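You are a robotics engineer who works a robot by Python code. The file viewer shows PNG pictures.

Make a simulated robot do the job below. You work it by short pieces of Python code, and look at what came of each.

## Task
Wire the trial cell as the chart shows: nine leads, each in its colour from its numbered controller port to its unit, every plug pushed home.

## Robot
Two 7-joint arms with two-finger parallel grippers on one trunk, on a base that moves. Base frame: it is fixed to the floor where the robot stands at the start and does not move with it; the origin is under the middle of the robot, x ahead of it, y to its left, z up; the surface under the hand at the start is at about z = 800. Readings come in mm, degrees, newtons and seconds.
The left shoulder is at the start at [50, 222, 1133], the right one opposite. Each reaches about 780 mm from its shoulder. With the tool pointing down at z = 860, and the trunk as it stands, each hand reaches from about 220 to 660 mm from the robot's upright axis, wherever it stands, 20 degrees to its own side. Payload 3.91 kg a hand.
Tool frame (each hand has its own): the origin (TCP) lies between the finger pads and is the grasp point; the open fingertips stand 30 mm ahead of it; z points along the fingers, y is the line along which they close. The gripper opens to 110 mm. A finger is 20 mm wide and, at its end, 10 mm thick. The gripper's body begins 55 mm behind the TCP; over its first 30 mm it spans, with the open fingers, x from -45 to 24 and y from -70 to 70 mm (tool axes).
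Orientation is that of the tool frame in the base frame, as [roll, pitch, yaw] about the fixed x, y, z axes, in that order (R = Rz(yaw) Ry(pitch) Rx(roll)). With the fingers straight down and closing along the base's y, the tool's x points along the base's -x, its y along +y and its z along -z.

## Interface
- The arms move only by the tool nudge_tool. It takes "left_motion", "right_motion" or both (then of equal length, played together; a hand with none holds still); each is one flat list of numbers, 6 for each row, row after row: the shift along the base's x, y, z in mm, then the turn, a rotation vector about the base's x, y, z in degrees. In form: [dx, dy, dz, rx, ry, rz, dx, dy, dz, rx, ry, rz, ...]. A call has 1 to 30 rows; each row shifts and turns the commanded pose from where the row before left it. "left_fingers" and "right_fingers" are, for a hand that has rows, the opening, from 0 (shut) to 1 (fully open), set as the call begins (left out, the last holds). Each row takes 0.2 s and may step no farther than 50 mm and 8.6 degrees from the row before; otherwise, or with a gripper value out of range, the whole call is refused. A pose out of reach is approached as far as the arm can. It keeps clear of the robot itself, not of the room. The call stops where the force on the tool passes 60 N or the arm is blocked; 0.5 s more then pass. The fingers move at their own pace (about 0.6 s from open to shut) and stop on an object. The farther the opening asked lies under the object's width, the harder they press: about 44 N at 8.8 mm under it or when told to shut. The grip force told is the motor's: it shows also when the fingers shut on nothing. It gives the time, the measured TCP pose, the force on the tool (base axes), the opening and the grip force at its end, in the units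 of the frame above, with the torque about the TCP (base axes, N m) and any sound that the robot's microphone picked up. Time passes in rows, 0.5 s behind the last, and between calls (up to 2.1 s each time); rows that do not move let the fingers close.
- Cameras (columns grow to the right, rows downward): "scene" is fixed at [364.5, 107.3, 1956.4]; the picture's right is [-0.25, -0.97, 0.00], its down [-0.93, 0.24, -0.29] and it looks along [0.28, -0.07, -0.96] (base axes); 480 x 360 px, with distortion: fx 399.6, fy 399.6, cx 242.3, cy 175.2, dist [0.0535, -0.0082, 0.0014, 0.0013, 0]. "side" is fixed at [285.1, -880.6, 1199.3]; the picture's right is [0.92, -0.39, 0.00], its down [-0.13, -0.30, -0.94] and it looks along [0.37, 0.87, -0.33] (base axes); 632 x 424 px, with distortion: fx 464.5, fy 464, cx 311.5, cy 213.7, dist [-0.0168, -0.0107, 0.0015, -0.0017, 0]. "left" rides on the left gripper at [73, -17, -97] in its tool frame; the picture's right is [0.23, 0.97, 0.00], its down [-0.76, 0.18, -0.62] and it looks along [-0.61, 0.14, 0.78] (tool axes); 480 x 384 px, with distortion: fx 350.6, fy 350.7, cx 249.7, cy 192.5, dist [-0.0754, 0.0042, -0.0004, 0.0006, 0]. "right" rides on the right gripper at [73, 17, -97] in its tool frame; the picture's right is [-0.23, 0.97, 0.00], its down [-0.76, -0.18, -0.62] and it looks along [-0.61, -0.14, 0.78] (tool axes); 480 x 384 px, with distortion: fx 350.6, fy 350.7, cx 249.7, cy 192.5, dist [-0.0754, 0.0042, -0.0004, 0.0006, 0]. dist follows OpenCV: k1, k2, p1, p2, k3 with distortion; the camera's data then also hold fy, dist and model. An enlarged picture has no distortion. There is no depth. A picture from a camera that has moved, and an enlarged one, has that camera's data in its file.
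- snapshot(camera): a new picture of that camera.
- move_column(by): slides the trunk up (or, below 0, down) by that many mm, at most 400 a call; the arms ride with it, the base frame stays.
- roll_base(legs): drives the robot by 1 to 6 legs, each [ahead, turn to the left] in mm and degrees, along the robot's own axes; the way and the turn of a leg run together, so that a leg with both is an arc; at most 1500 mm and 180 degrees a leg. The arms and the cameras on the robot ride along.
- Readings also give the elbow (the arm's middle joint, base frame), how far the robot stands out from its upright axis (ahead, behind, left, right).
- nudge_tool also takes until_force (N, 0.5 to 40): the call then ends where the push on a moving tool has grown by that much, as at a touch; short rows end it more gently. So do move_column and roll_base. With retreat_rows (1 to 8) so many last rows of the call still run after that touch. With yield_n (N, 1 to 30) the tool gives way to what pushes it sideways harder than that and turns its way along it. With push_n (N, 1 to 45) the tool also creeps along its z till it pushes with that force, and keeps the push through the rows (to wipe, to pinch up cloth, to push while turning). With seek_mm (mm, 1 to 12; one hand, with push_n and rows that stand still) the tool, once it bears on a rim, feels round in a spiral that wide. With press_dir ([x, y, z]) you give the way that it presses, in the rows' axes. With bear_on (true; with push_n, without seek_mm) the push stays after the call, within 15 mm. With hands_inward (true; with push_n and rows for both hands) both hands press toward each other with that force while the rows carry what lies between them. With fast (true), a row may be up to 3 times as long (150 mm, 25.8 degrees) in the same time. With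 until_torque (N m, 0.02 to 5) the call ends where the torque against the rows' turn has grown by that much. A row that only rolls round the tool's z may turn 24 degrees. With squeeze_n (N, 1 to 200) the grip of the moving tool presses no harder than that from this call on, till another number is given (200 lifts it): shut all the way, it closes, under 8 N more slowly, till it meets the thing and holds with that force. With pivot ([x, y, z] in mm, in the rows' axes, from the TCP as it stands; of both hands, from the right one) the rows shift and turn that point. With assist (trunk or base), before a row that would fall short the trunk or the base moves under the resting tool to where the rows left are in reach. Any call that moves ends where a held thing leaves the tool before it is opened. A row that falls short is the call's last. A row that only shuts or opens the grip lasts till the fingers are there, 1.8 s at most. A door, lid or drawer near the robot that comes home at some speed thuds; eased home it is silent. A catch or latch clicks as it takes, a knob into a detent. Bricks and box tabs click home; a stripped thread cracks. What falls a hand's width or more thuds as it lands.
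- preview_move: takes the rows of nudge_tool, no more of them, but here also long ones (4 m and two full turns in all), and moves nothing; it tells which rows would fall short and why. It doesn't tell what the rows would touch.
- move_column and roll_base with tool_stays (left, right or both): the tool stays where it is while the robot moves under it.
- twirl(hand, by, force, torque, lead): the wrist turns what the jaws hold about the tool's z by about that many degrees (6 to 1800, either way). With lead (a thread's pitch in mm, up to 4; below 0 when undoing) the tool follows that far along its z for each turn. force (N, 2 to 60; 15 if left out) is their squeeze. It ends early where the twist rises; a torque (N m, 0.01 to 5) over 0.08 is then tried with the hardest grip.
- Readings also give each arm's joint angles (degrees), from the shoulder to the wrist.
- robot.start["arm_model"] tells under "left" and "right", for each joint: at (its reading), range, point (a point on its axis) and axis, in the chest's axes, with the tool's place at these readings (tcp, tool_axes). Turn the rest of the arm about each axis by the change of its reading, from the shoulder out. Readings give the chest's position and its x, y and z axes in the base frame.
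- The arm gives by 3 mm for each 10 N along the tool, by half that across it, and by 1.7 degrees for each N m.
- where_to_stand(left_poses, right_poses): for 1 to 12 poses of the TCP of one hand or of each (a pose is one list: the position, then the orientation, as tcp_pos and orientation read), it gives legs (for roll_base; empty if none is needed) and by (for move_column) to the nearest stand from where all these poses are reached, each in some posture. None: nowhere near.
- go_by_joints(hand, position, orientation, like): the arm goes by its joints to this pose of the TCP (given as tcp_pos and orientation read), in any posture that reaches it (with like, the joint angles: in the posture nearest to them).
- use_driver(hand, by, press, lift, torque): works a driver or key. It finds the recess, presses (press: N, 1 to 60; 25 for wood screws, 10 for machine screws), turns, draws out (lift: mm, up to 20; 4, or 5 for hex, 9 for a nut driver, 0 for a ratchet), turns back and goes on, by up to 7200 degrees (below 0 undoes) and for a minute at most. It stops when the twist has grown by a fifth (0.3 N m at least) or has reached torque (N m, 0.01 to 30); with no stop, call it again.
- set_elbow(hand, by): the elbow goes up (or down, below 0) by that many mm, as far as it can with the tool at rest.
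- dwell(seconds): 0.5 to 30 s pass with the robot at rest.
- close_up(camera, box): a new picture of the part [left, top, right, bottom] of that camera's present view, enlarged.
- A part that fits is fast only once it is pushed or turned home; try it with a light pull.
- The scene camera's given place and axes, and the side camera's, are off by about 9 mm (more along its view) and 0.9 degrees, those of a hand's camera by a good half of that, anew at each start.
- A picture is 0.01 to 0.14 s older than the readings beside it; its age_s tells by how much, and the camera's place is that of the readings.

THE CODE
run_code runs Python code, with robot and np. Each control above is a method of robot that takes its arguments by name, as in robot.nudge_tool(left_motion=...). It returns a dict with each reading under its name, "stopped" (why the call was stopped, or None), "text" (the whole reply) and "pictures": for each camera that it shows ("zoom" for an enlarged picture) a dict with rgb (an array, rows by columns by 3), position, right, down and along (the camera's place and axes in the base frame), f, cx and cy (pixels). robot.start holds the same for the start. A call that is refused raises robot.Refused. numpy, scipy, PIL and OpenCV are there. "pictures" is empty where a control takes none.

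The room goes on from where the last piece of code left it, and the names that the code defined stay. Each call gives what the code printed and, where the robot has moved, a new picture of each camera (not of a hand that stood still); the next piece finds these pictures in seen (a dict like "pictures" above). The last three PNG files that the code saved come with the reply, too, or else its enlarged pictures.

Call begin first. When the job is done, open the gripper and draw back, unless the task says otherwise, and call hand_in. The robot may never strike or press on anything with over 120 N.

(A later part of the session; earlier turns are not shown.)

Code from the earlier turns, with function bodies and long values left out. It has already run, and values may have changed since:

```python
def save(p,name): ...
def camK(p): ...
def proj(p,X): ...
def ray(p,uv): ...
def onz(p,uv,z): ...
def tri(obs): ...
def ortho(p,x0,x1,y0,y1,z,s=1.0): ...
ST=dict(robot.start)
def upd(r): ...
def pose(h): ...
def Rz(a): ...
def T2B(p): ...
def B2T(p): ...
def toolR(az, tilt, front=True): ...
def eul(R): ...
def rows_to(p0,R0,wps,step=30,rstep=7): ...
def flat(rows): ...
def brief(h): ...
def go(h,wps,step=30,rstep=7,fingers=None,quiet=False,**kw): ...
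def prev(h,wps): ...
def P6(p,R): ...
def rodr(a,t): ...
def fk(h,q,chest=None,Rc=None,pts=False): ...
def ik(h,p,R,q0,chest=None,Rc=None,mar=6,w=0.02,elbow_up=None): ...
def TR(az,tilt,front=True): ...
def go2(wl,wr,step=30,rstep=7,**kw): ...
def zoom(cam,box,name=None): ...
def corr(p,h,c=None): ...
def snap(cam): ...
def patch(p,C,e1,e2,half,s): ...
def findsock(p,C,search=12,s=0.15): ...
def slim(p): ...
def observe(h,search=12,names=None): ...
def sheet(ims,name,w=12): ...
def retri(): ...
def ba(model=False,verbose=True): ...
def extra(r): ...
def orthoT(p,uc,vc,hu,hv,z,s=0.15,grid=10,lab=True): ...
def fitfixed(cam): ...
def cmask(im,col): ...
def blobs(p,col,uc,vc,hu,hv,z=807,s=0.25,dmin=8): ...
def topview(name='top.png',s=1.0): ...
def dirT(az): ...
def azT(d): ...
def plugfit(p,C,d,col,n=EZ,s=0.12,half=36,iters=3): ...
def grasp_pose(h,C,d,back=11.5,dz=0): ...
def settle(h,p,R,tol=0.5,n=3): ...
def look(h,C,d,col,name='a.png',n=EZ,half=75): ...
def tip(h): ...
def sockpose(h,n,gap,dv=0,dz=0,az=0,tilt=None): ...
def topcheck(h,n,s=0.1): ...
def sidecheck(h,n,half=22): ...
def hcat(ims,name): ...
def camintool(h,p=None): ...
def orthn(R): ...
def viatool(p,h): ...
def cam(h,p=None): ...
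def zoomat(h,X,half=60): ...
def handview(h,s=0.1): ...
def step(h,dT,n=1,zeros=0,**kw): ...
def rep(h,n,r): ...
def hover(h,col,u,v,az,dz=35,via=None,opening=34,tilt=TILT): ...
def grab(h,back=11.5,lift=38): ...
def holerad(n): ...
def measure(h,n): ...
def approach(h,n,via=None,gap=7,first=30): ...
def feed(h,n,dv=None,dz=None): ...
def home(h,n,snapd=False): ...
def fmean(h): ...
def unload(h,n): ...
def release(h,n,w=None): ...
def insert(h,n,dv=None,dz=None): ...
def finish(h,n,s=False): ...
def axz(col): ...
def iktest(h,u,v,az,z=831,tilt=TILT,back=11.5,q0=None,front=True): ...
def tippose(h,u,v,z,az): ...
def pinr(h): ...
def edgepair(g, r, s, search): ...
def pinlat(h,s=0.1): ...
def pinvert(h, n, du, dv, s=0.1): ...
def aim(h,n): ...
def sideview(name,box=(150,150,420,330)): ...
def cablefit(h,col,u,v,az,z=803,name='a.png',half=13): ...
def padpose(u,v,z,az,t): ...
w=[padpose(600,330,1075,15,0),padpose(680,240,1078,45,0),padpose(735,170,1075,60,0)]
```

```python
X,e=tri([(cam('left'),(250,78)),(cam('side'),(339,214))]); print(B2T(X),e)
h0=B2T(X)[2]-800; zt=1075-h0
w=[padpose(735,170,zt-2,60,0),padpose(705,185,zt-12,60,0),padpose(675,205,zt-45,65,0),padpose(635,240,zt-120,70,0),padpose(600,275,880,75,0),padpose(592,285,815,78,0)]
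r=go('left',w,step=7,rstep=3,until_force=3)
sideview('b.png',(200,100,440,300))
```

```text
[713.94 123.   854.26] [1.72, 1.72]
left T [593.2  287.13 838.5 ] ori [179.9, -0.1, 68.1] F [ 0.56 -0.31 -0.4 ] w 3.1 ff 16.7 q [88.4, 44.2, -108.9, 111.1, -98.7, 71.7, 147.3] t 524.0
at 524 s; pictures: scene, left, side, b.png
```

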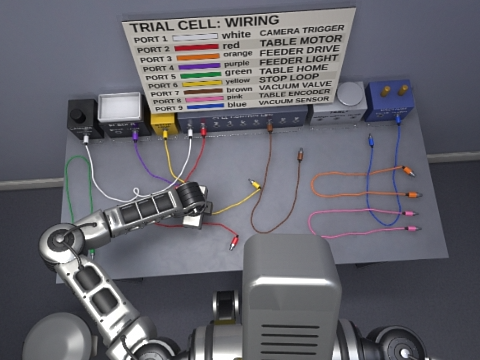

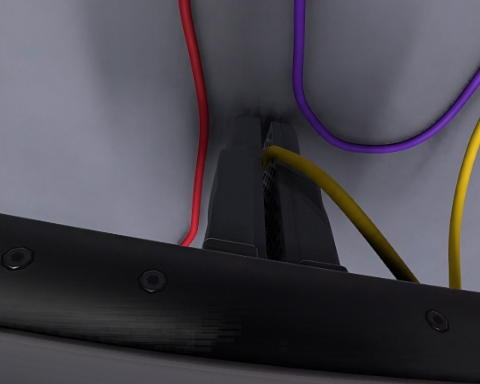

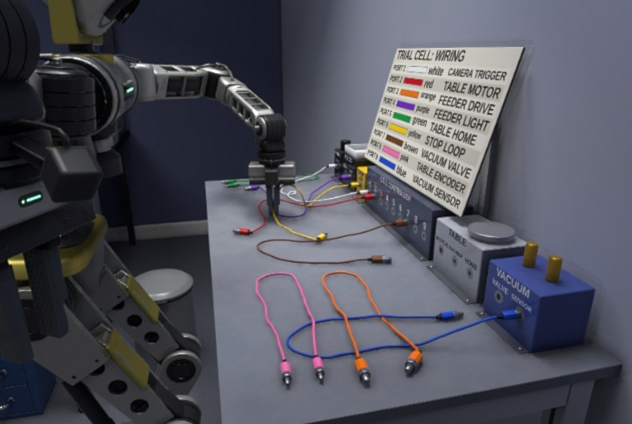

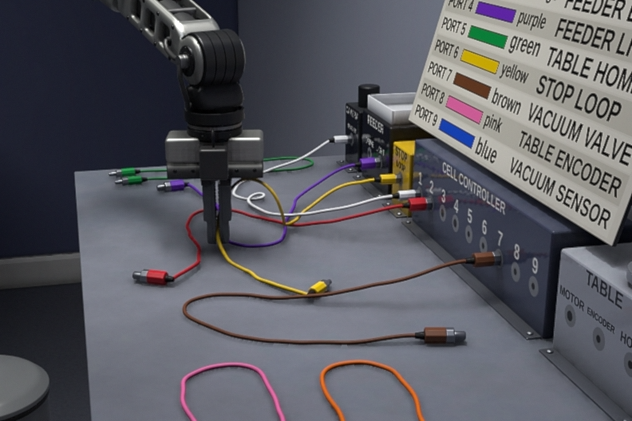

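```python
go('left',[padpose(594,315,815,78,0)],step=5,until_force=3)
r=upd(robot.nudge_tool(left_motion=[0]*18,left_fingers=20/110,squeeze_n=200))
go('left',[(pose('left')[0]+[0,0,50],None)],step=8,until_force=3)
sideview('c.png',(220,140,380,250))
go('left',[(pose('left')[0]+[0,0,60],None),(T2B([560,450,1000]),TR(20,0)),(T2B([480,620,1000]),TR(-20,0))],step=20)
sideview('b.png',(220,140,420,270)); topview('a.png');
```

```text
left T [593.11 313.72 840.8 ] ori [179.9, 0.1, 68.1] F [-0.34 -0.36 -0.6 ] w 3.1 ff 16.2 q [88.6, 49.2, -109.1, 112.0, -98.7, 71.6, 143.2] t 525.6
left T [592.34 314.6  889.7 ] ori [179.8, 0.1, 68.1] F [-0.58  0.41 -0.1 ] w 20.3 ff 0.1 q [93.8, 50.9, -106.2, 114.8, -93.5, 76.8, 142.8] t 528.9
left T [ 481.67  620.17 1000.4 ] ori [180.0, -0.3, -30.2] F [ 0.03 -0.2  -0.4 ] w 20.3 ff 0.1 q [108.2, 104.2, -94.0, 110.8, -89.2, 104.1, -12.7] t 533.8
at 534 s; pictures: scene, left, side, c.png, b.png, a.png
```

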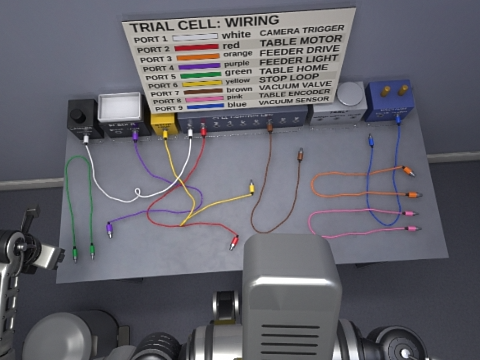

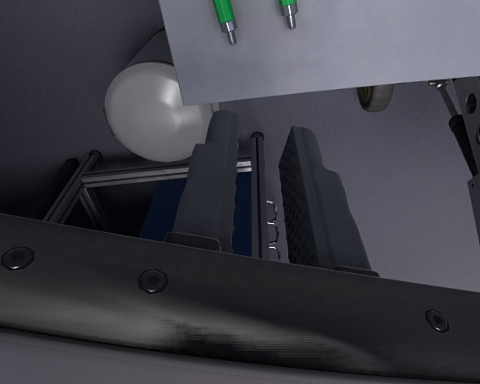

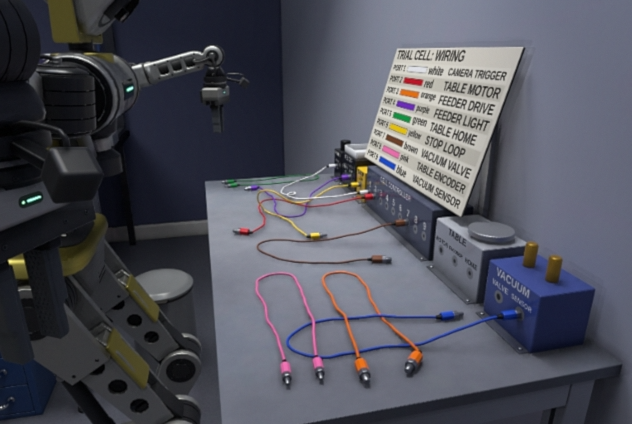

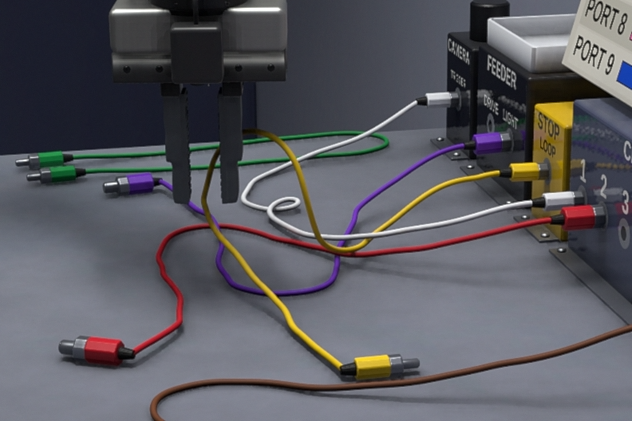

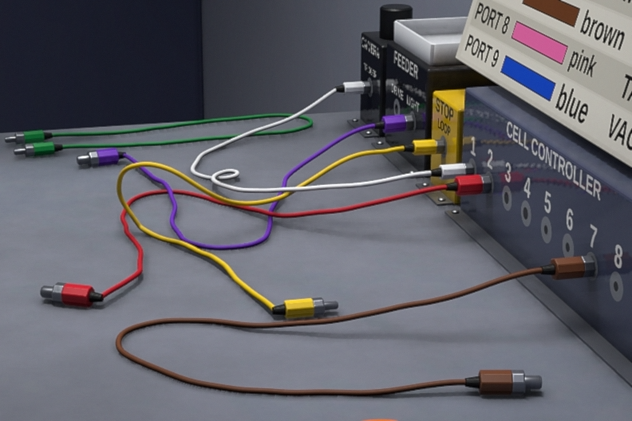

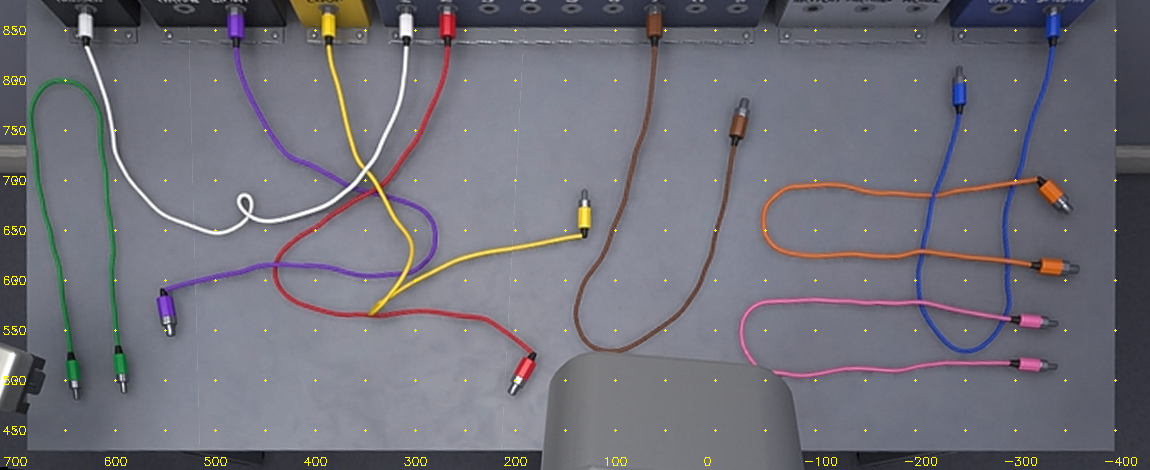

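```python
hover('left','yellow',664,131,0,via=[(T2B([600,400,1020]),TR(0,20)),(T2B([650,200,980]),TR(0,35))],opening=28)
```

```text
left T [653.2  130.95 864.9 ] ori [-179.5, -34.7, -10.6] F [ 0.2   0.03 -1.  ] w 28.2 ff 0.1 q [86.8, 16.2, -108.7, 106.6, -134.7, 77.2, 102.3] t 540.6
yellow C [661.12 130.38 805.6 ] az -0.6 {'len': np.float64(20.4), 'wid': 12.5, 'kl': np.float64(-0.3), 'kr': np.float64(0.2)}
at 541 s; pictures: scene, left, side, a.png
```

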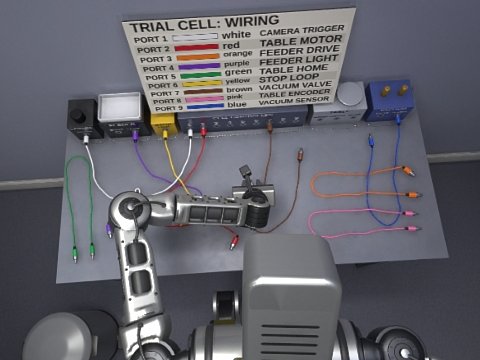

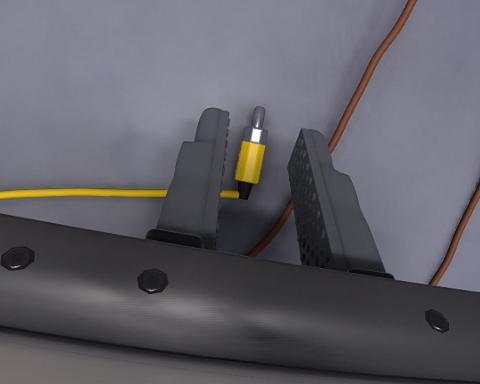

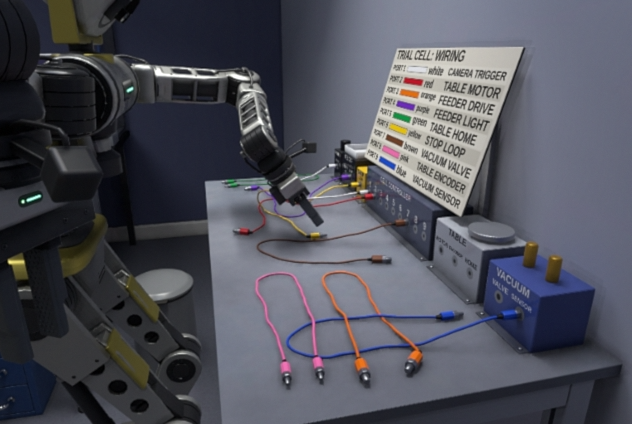

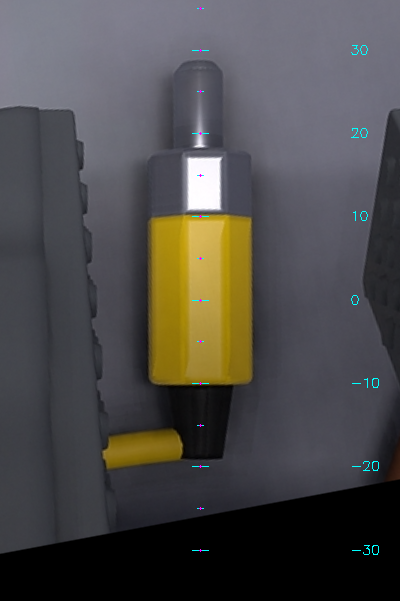

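```python
if grab('left'):
    approach('left','p6',via=[tippose('left',760,118,856,0)])
```

```text
yellow C [660.34 130.23 805.6 ] az -0.3 {'len': np.float64(20.4), 'wid': 12.5, 'kl': np.float64(-0.3), 'kr': np.float64(0.7)}
yellow C [661.78 131.06 805.6 ] az -0.7 {'len': np.float64(20.4), 'wid': 12.5, 'kl': np.float64(-0.6), 'kr': np.float64(0.0)}
in tool [-4.99 -0.58 26.36] [0.82 0.01 0.58] tcp z 830.0
width 10.5 44.5 
left T [805.95 103.44 869.5 ] ori [-179.8, -34.8, -10.3] F [ 0.94 -0.14 -0.4 ] w 10.5 ff 44.0 q [85.3, 3.3, -104.0, 63.4, -122.5, 61.5, 74.1] t 550.2
pin lateral -0.1 (0.326) tip-sock [-7.81  0.55  1.71] hole at du -0.6 dv -0.3 (0.52) pin height by side -0.2 (0.096) => move v -0.9 z 0.2
at 550 s; pictures: scene, left, side, a.png, b.png
```

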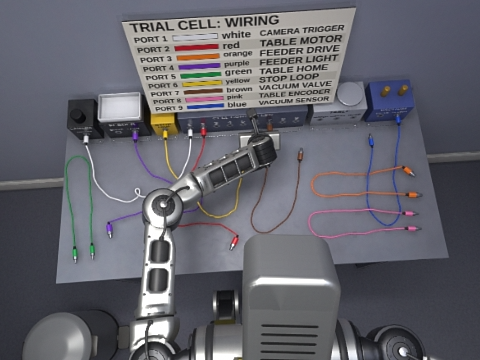

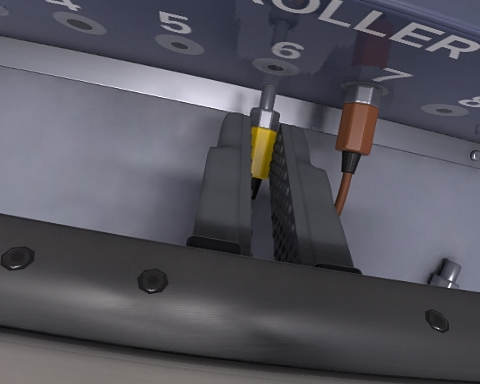

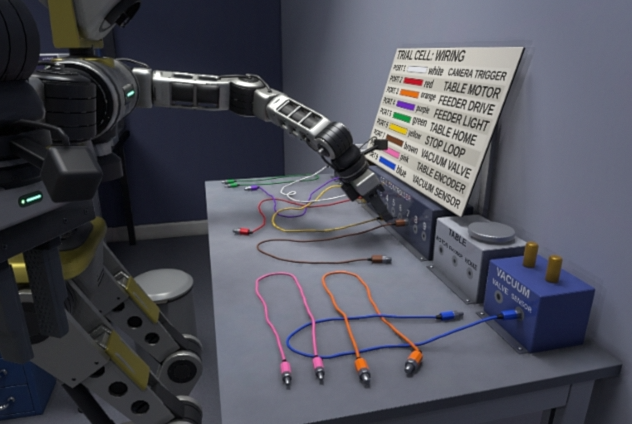

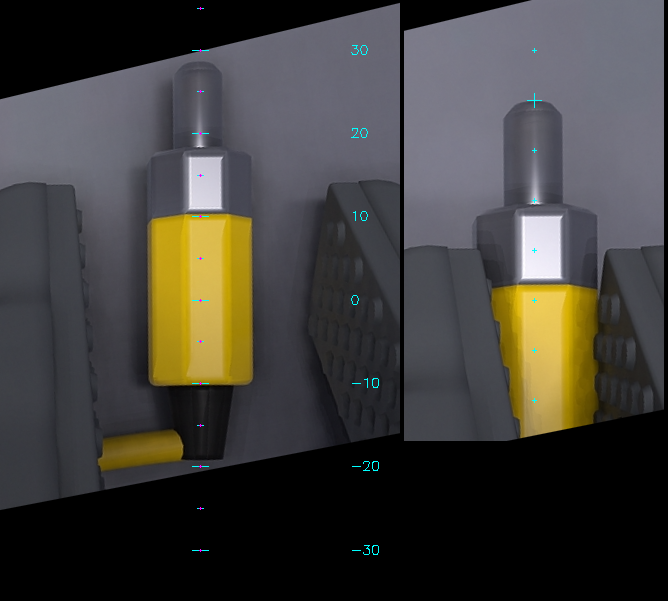

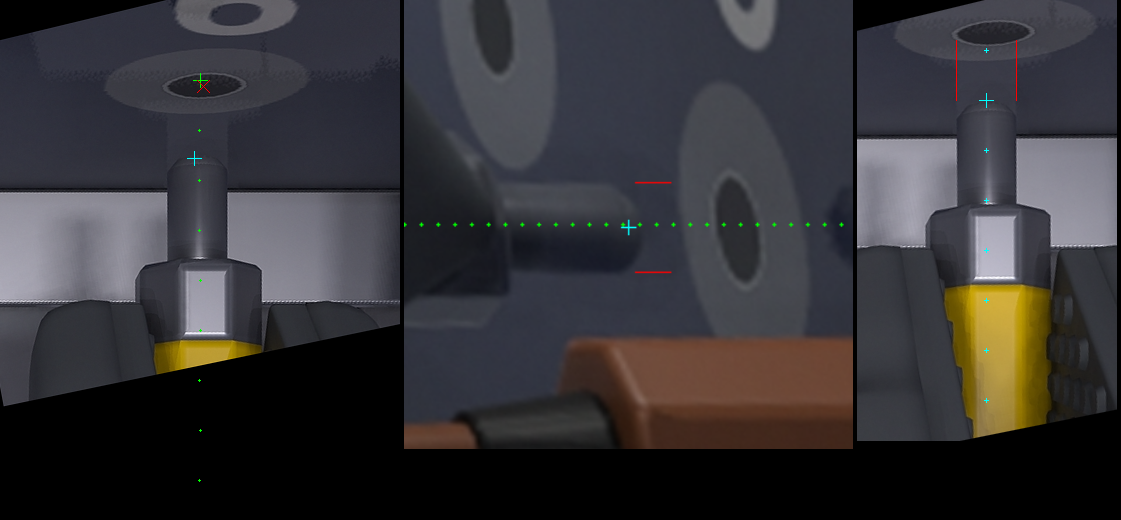

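```python
if insert('left','p6'):
    go('left',[(T2B([680,250,1000]),TR(0,35)),(T2B([560,600,1030]),TR(-30,20))],step=25)
    topview('a.png');
    iktest('left',572,547,-172)
    for a in [(510,640,-172),(515,593,-172)]:
        for t in (35,25,15,0): iktest('left',*a,tilt=t)
```

```text
tip-sock [-5.5  -1.07  1.51] F [-0.51  0.01 -0.6 ] M [-0.    0.02  0.02] w 10.5 | 
  tip-sock [ 5.57 -0.22  0.87] F [-0.4   0.54  1.2 ] M [ 0.   -0.02  0.01] w 10.5 | stopped in row 14 (left hand): the force on the tool changed by as much as was asked; the commanded pose now lies on the row's line, as far along as the tool got
  tip-sock [11.27  0.52  0.93] F [-4.5   1.95  2.  ] M [0.05 0.03 0.01] w 10.5 | heard: snap | stopped in row 16 (left hand): the force on the tool changed by as much as was asked; the commanded pose now lies on the row's line, as far along as the tool got
  unloaded [-0.44  0.62  0.11]
  pull [ 2.24  1.3  -0.03] tip [11.33  0.54  1.01] 
  back [0.05 2.94 2.32] 
released p6 
left T [ 561.09  599.79 1030.2 ] ori [179.7, -19.6, -40.0] F [-0.87 -0.25 -0.7 ] w 22.5 ff 0.2 q [105.1, 98.1, -87.6, 102.8, -79.8, 89.5, -23.2] t 570.2
left (572, 547, -172) [  82.   58. -106.   66.  -75.  101. -165.] [  78.   58. -100.   66.  -78.  103. -164.]
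left (510, 640, -172)
left (510, 640, -172)
left (510, 640, -172)
left (510, 640, -172) [-38. 131. -26.  97. -33.  29. 166.]
left (515, 593, -172)
left (515, 593, -172) [  86.   76. -109.   85.  -82.   91. -164.] [  84.   76. -106.   85.  -82.   92. -164.]
left (515, 593, -172) [  87.   83. -108.   93.  -87.   83. -162.] [  87.   83. -107.   93.  -87.   84. -162.]
left (515, 593, -172) [  87.   92. -108.  105.  -95.   70. -158.] [  87.   92. -107.  105.  -95.   70. -158.] [-42. 140. -25. 105. -24.  22. 166.]
at 570 s; pictures: scene, left, side, b.png, c.png, a.png
```

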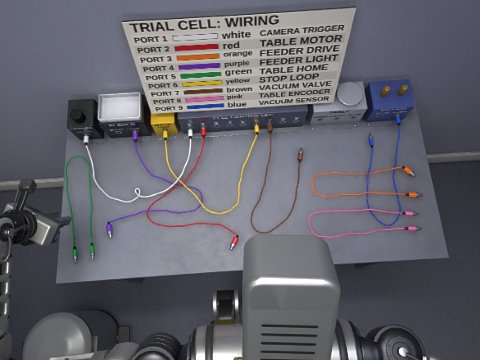

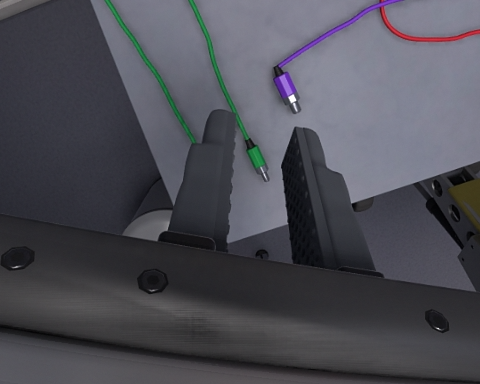

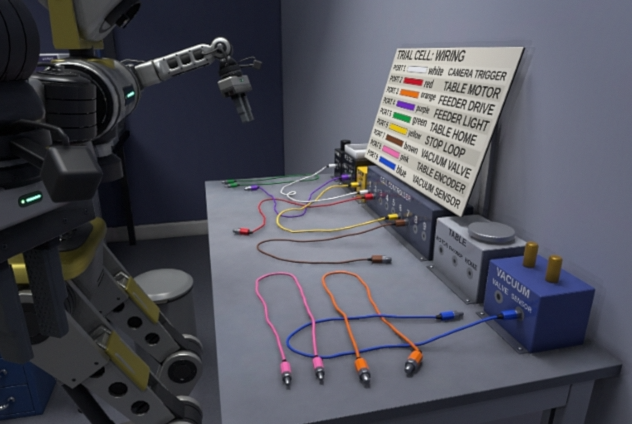

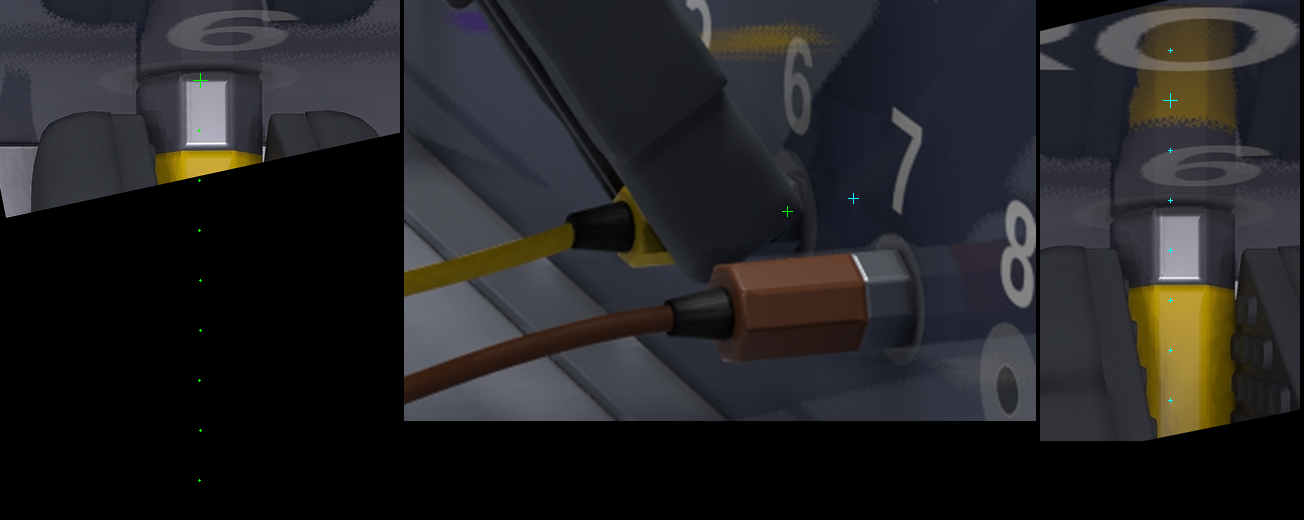

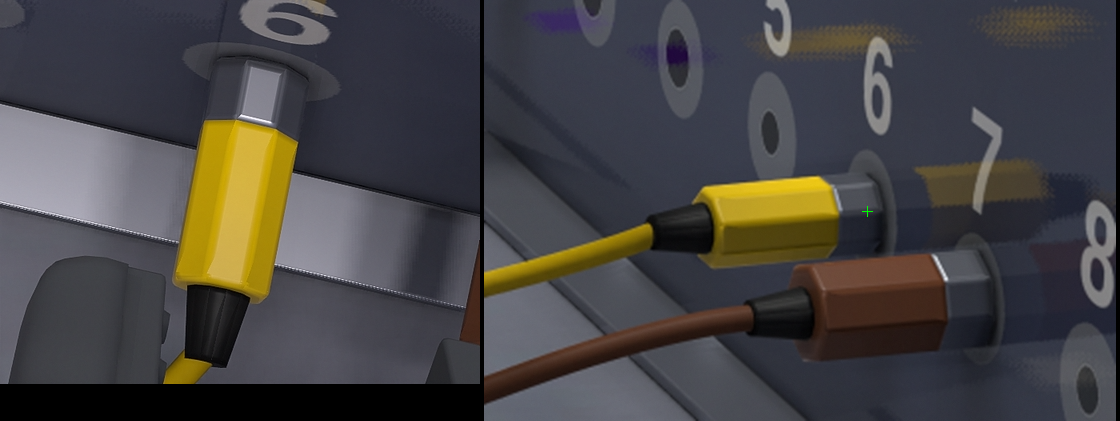

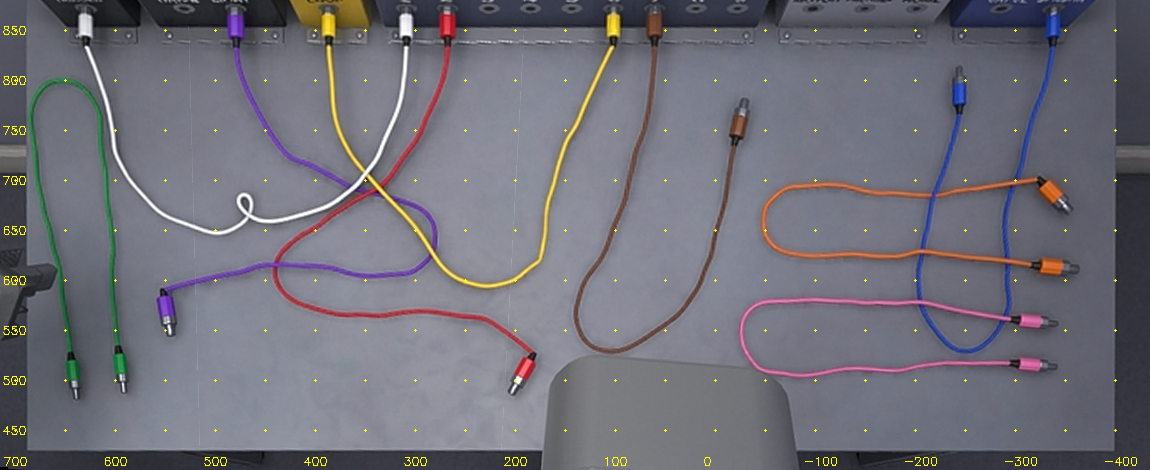

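```python
p,R=grasp_pose('left',T2B([572,547,807]),dirT(-172))
via=[(T2B([570,540,970]),TR(-100,35)),(T2B([580,540,940]),TR(-150,35))]
r=prev('left',via+[(p+[0,0,80],R),(p,R)])
if 'every row' in r['text']: hover('left','purple',572,547,-172,via=via,opening=32)
```

```text
every row is in reach
left T [583.05 545.77 865.4 ] ori [-179.9, -34.8, 178.0] F [ 0.46  0.28 -0.4 ] w 31.8 ff 0.1 q [84.6, 59.5, -104.8, 68.8, -75.1, 104.2, -162.9] t 576.8
purple C [572.48 545.77 807.7 ] az -169.7 {'len': np.float64(20.6), 'wid': 15.4, 'kl': np.float64(0.2), 'kr': np.float64(0.7)}
at 577 s; pictures: scene, left, side, a.png
```

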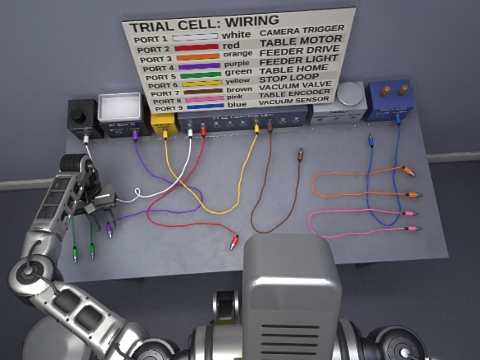

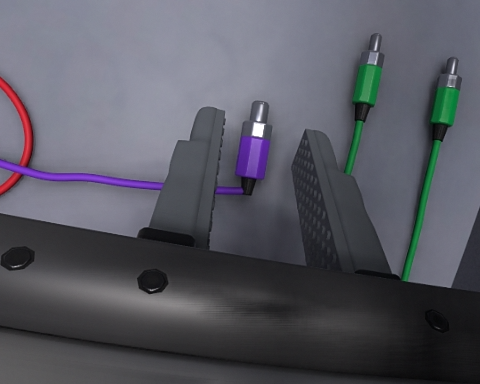

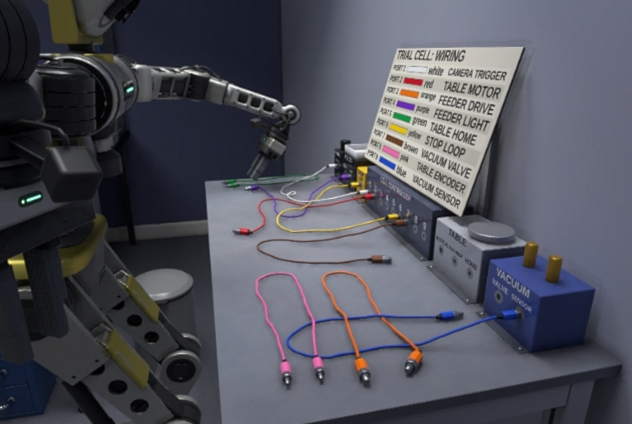

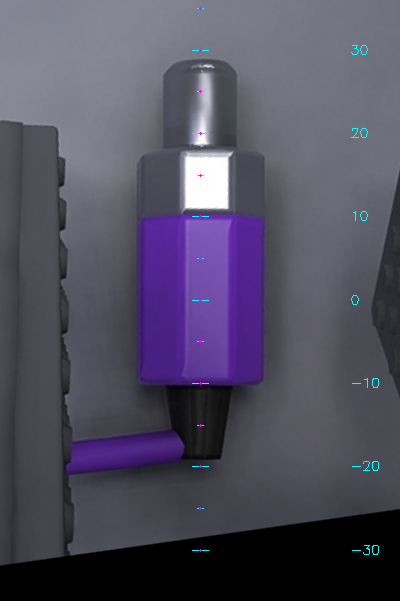

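```python
if grab('left',lift=40):
    w=[tippose('left',490,440,950,-155),tippose('left',455,280,1010,-125),tippose('left',520,140,1010,-80),tippose('left',670,130,980,-35),tippose('left',750,165,910,-8)]
    r=prev('left',w)
    if 'every row' in r['text']:
        r=go('left',w,step=14,rstep=4,until_force=4)
        if not r['stopped']: approach('left','p4',via=[tippose('left',795,182,860,0)])
    topview('c.png');
```

```text
purple C [572.53 545.45 807.7 ] az -170.3 {'len': np.float64(20.6), 'wid': 15.4, 'kl': np.float64(-0.0), 'kr': np.float64(0.0)}
purple C [571.75 547.55 807.7 ] az -170.2 {'len': np.float64(20.8), 'wid': 15.5, 'kl': np.float64(-0.7), 'kr': np.float64(0.0)}
in tool [-4.11  0.42 25.81] [ 0.82 -0.    0.57] tcp z 831.2
width 13.6 43.4 
every row is in reach
left T [708.36 168.35 934.7 ] ori [179.4, -34.8, -17.9] F [-0.14 -0.94  0.2 ] w 13.6 ff 44.0 q [102.7, 24.2, -113.3, 104.5, -119.8, 61.4, 85.0] t 610.6
left T [805.6  183.58 868.7 ] ori [-179.8, -35.0, -10.1] F [ 0.   0.  -1.4] w 13.6 ff 44.0 q [92.0, 15.0, -115.0, 75.1, -119.0, 53.5, 78.0] t 615.0
pin lateral 0.4 (0.263) tip-sock [-7.65  0.31  2.02] hole at du -1.3 dv 0.2 (0.46) pin height by side 1.5 (0.076) => move v -0.1 z -1.5
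at 615 s; pictures: scene, left, side, a.png, b.png, c.png
```

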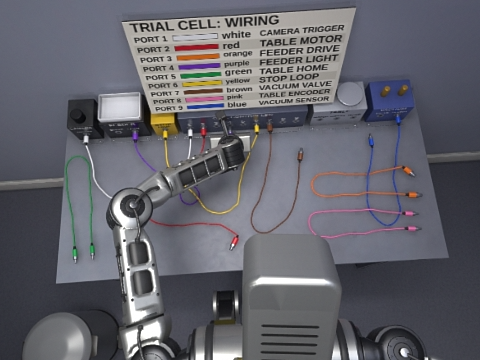

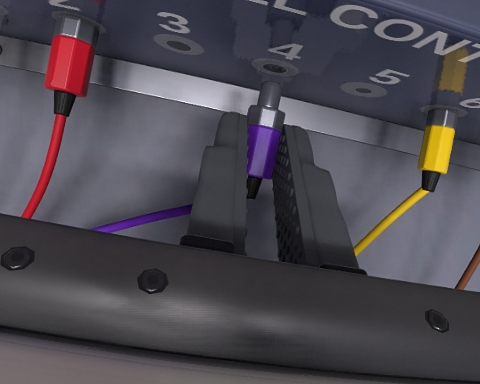

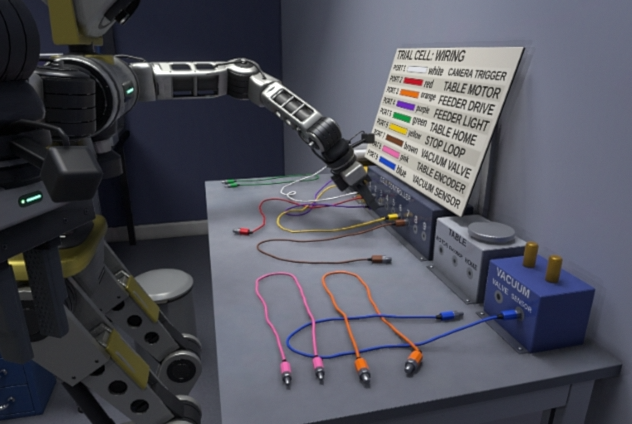

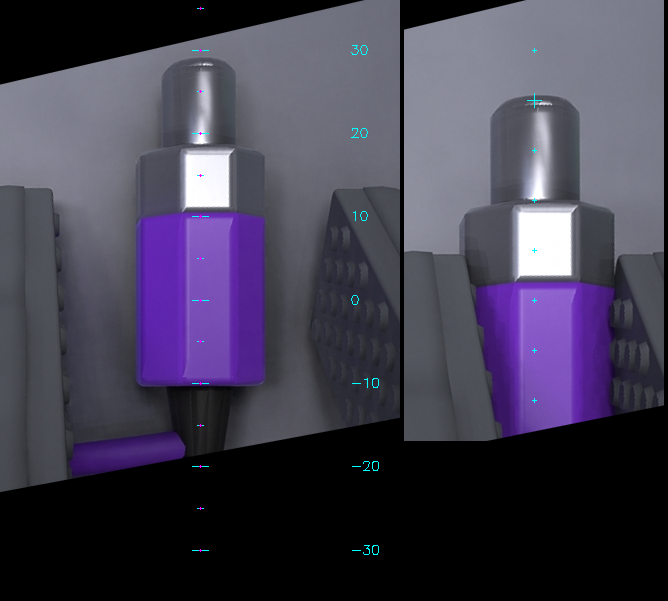

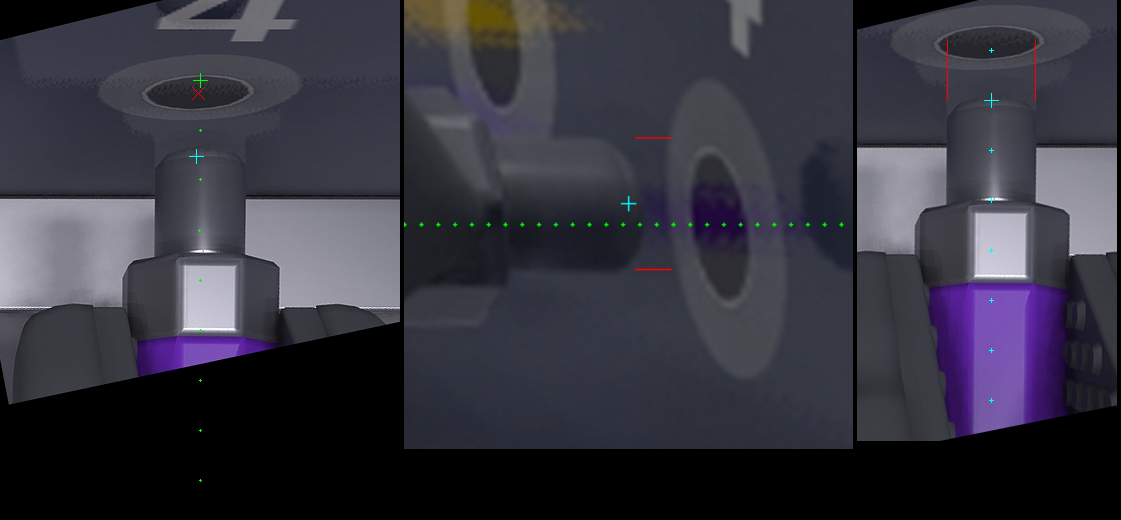

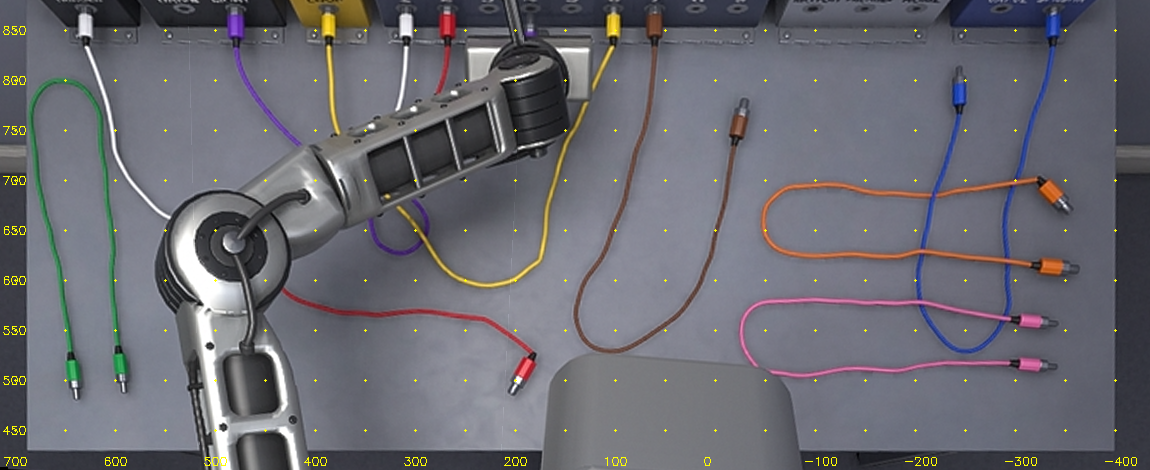

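```python
if insert('left','p4'):
    go('left',[(T2B([680,300,1020]),TR(0,35)),(T2B([520,640,1030]),TR(-30,15))],step=25)
    a=topview(None or 'a.png'); s_=zoom('side',(220,140,440,270))['rgb']; hcat([a[:,:700],s_],'a.png')
```

```text
tip-sock [-4.68 -0.38  0.32] F [-0.38  0.44  0.1 ] M [-0.01 -0.   -0.01] w 13.6 | 
  tip-sock [ 5.63 -0.13  1.52] F [-0.97  0.34  0.1 ] M [0.04 0.05 0.01] w 13.6 | stopped in row 15 (left hand): the force on the tool changed by as much as was asked; the commanded pose now lies on the row's line, as far along as the tool got
  tip-sock [11.07  1.16  2.18] F [-4.37  1.77  1.3 ] M [0.04 0.04 0.04] w 13.6 | heard: snap | stopped in row 16 (left hand): the force on the tool changed by as much as was asked; the commanded pose now lies on the row's line, as far along as the tool got
  unloaded [ 1.5   0.99 -0.06]
  pull [ 2.57  0.52 -0.41] tip [11.01  1.11  2.26] 
  back [ 0.34  0.44 -0.05] 
released p4 
left T [ 519.26  639.15 1029.6 ] ori [180.0, -15.1, -39.8] F [-0.38  0.44 -0.3 ] w 25.5 ff 0.0 q [124.9, 103.7, -101.7, 101.4, -85.7, 100.4, -29.0] t 635.2
at 635 s; pictures: scene, left, side, b.png, c.png, a.png
```

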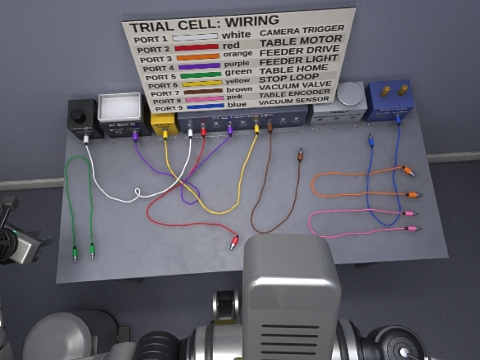

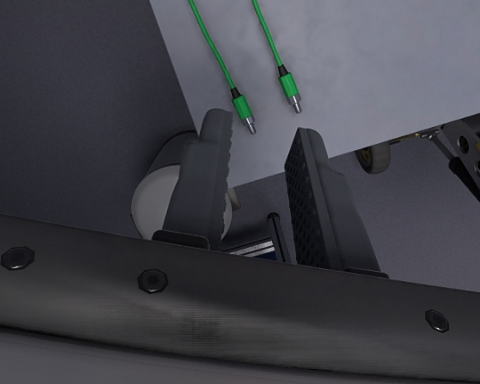

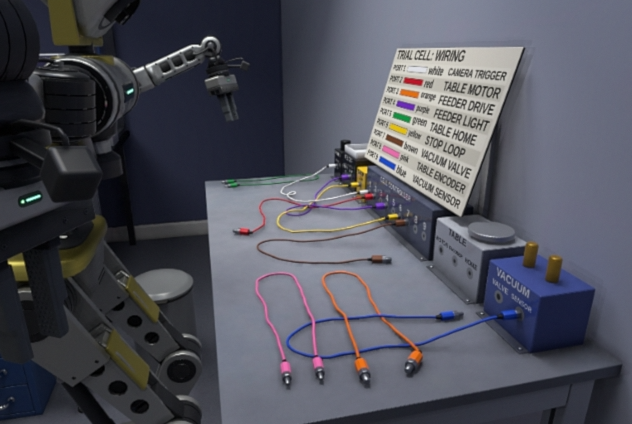

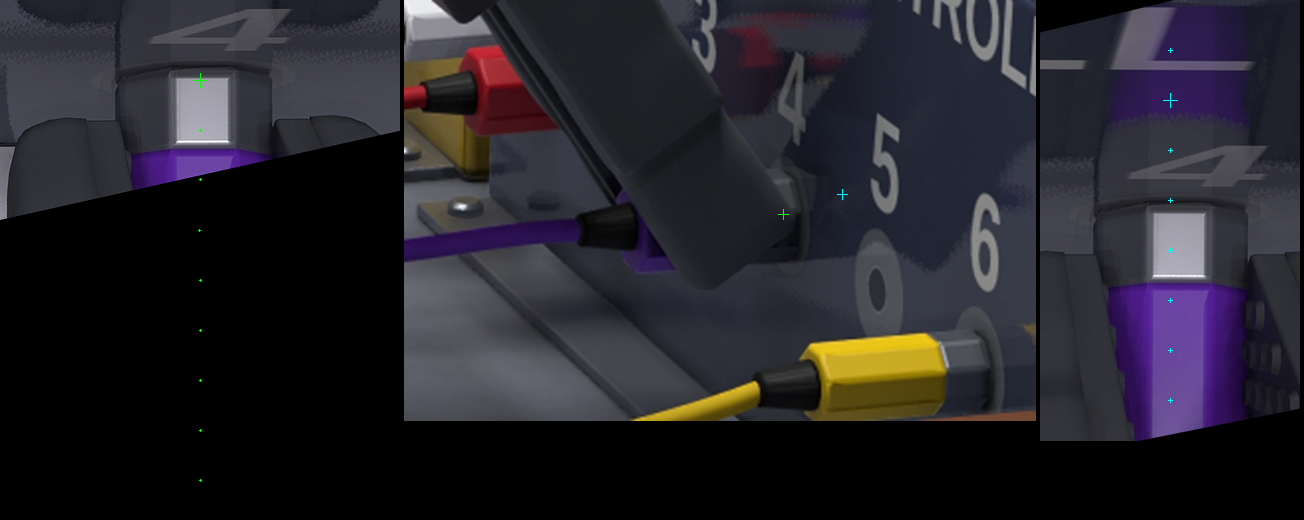

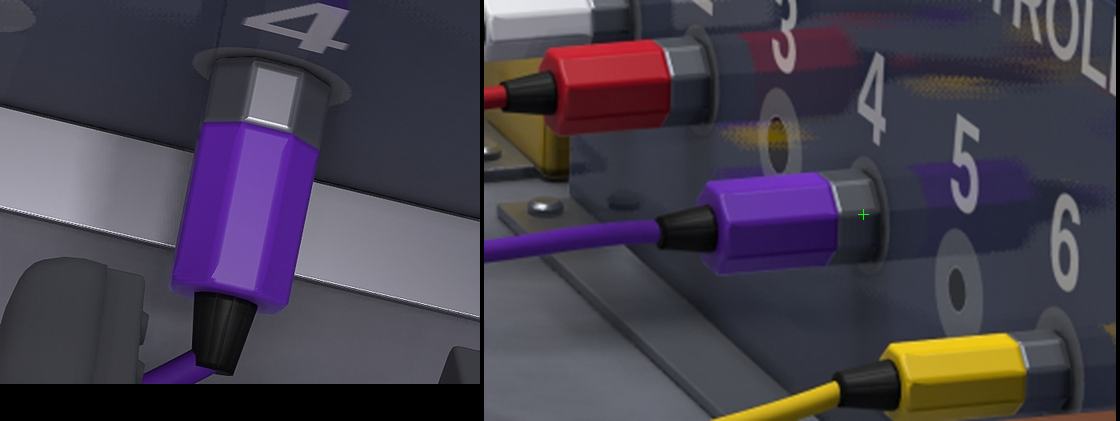

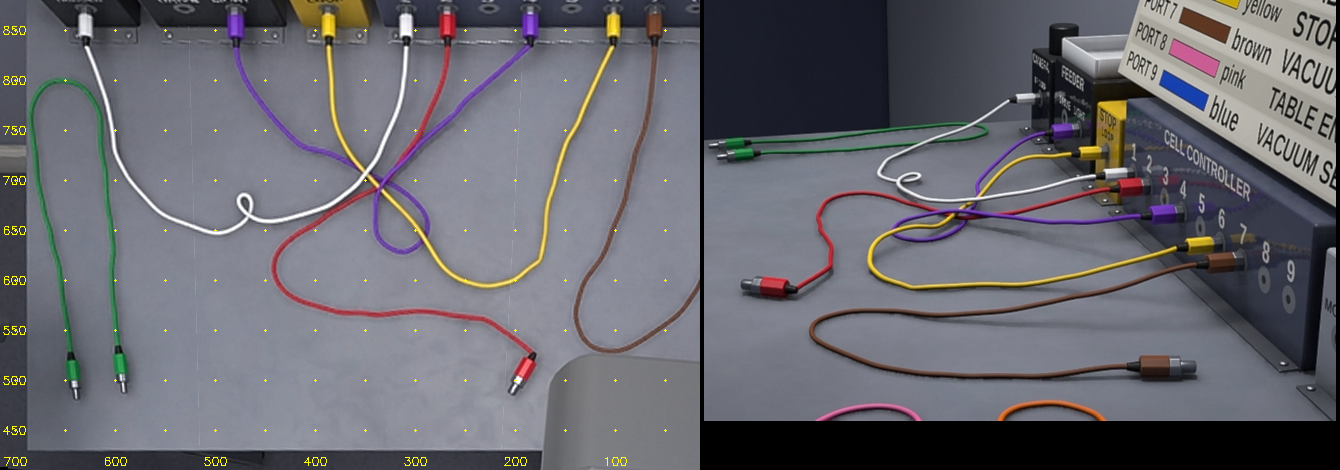

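```python
p,R=grasp_pose('right',T2B([613,-337,807]),dirT(-95))
via=[(T2B([480,-400,1020]),TR(-40,15)),(T2B([590,-340,960]),TR(-80,35))]
r=prev('right',via+[(p+[0,0,80],R),(p,R)])
if 'every row' in r['text']: hover('right','orange',613,-337,-95,via=via,opening=32)
```

```text
every row is in reach
right T [ 613.82 -325.11  864.6 ] ori [179.9, -35.0, -104.8] F [-0.17  0.38  0.4 ] w 32.2 ff 0.0 q [66.3, 63.6, -80.4, 98.6, -129.2, 102.5, 128.7] t 640.1
orange C [ 614.68 -334.86  807.7 ] az -95.6 {'len': np.float64(20.6), 'wid': 15.6, 'kl': np.float64(0.0), 'kr': np.float64(-0.0)}
at 640 s; pictures: scene, right, side, a.png
```

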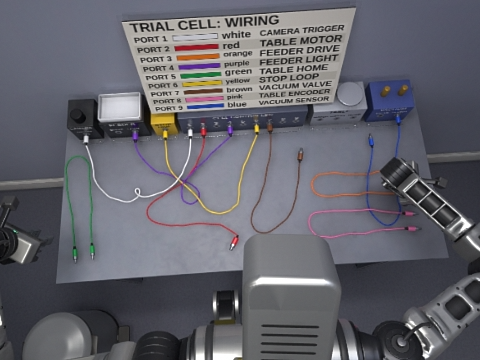

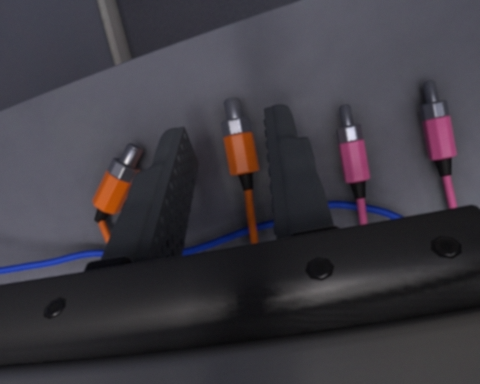

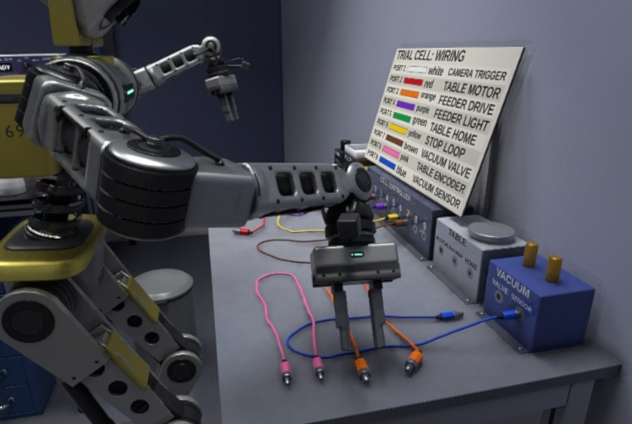

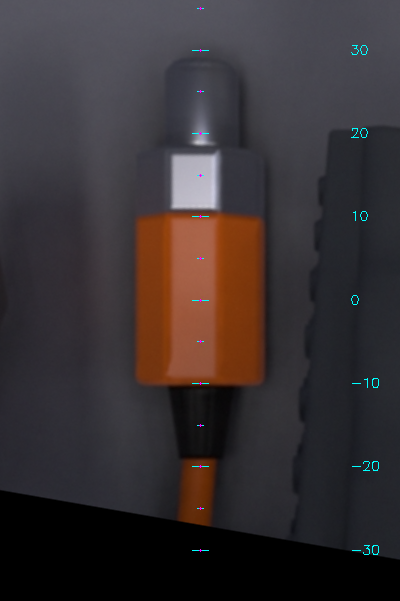

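```python
if grab('right',lift=40):
    w=[tippose('right',590,-310,945,-80),tippose('right',590,-170,1040,-50),tippose('right',590,-10,1050,-15),tippose('right',640,110,985,10),tippose('right',700,140,900,10)]
    r=prev('right',w)
    if 'every row' in r['text']:
        r=go('right',w,step=14,rstep=4,until_force=4)
    topview('b.png'); sideview('c.png',(200,140,520,400))
```

```text
orange C [ 614.19 -334.93  807.7 ] az -95.7 {'len': np.float64(20.6), 'wid': 15.6, 'kl': np.float64(0.0), 'kr': np.float64(-0.0)}
orange C [ 614.02 -336.12  807.7 ] az -95.6 {'len': np.float64(20.8), 'wid': 15.7, 'kl': np.float64(0.0), 'kr': np.float64(0.8)}
in tool [-4.37  0.09 25.75] [ 0.82 -0.    0.57] tcp z 831.3
width 13.6 44.1 
every row is in reach
right T [662.37 131.34 922.2 ] ori [179.7, -34.6, 0.0] F [ 0.39  0.07 -0.3 ] w 13.6 ff 43.9 q [100.4, 13.6, -111.1, 106.4, -122.5, 67.6, 93.6] t 671.9
at 672 s; pictures: scene, right, side, a.png, b.png, c.png
```

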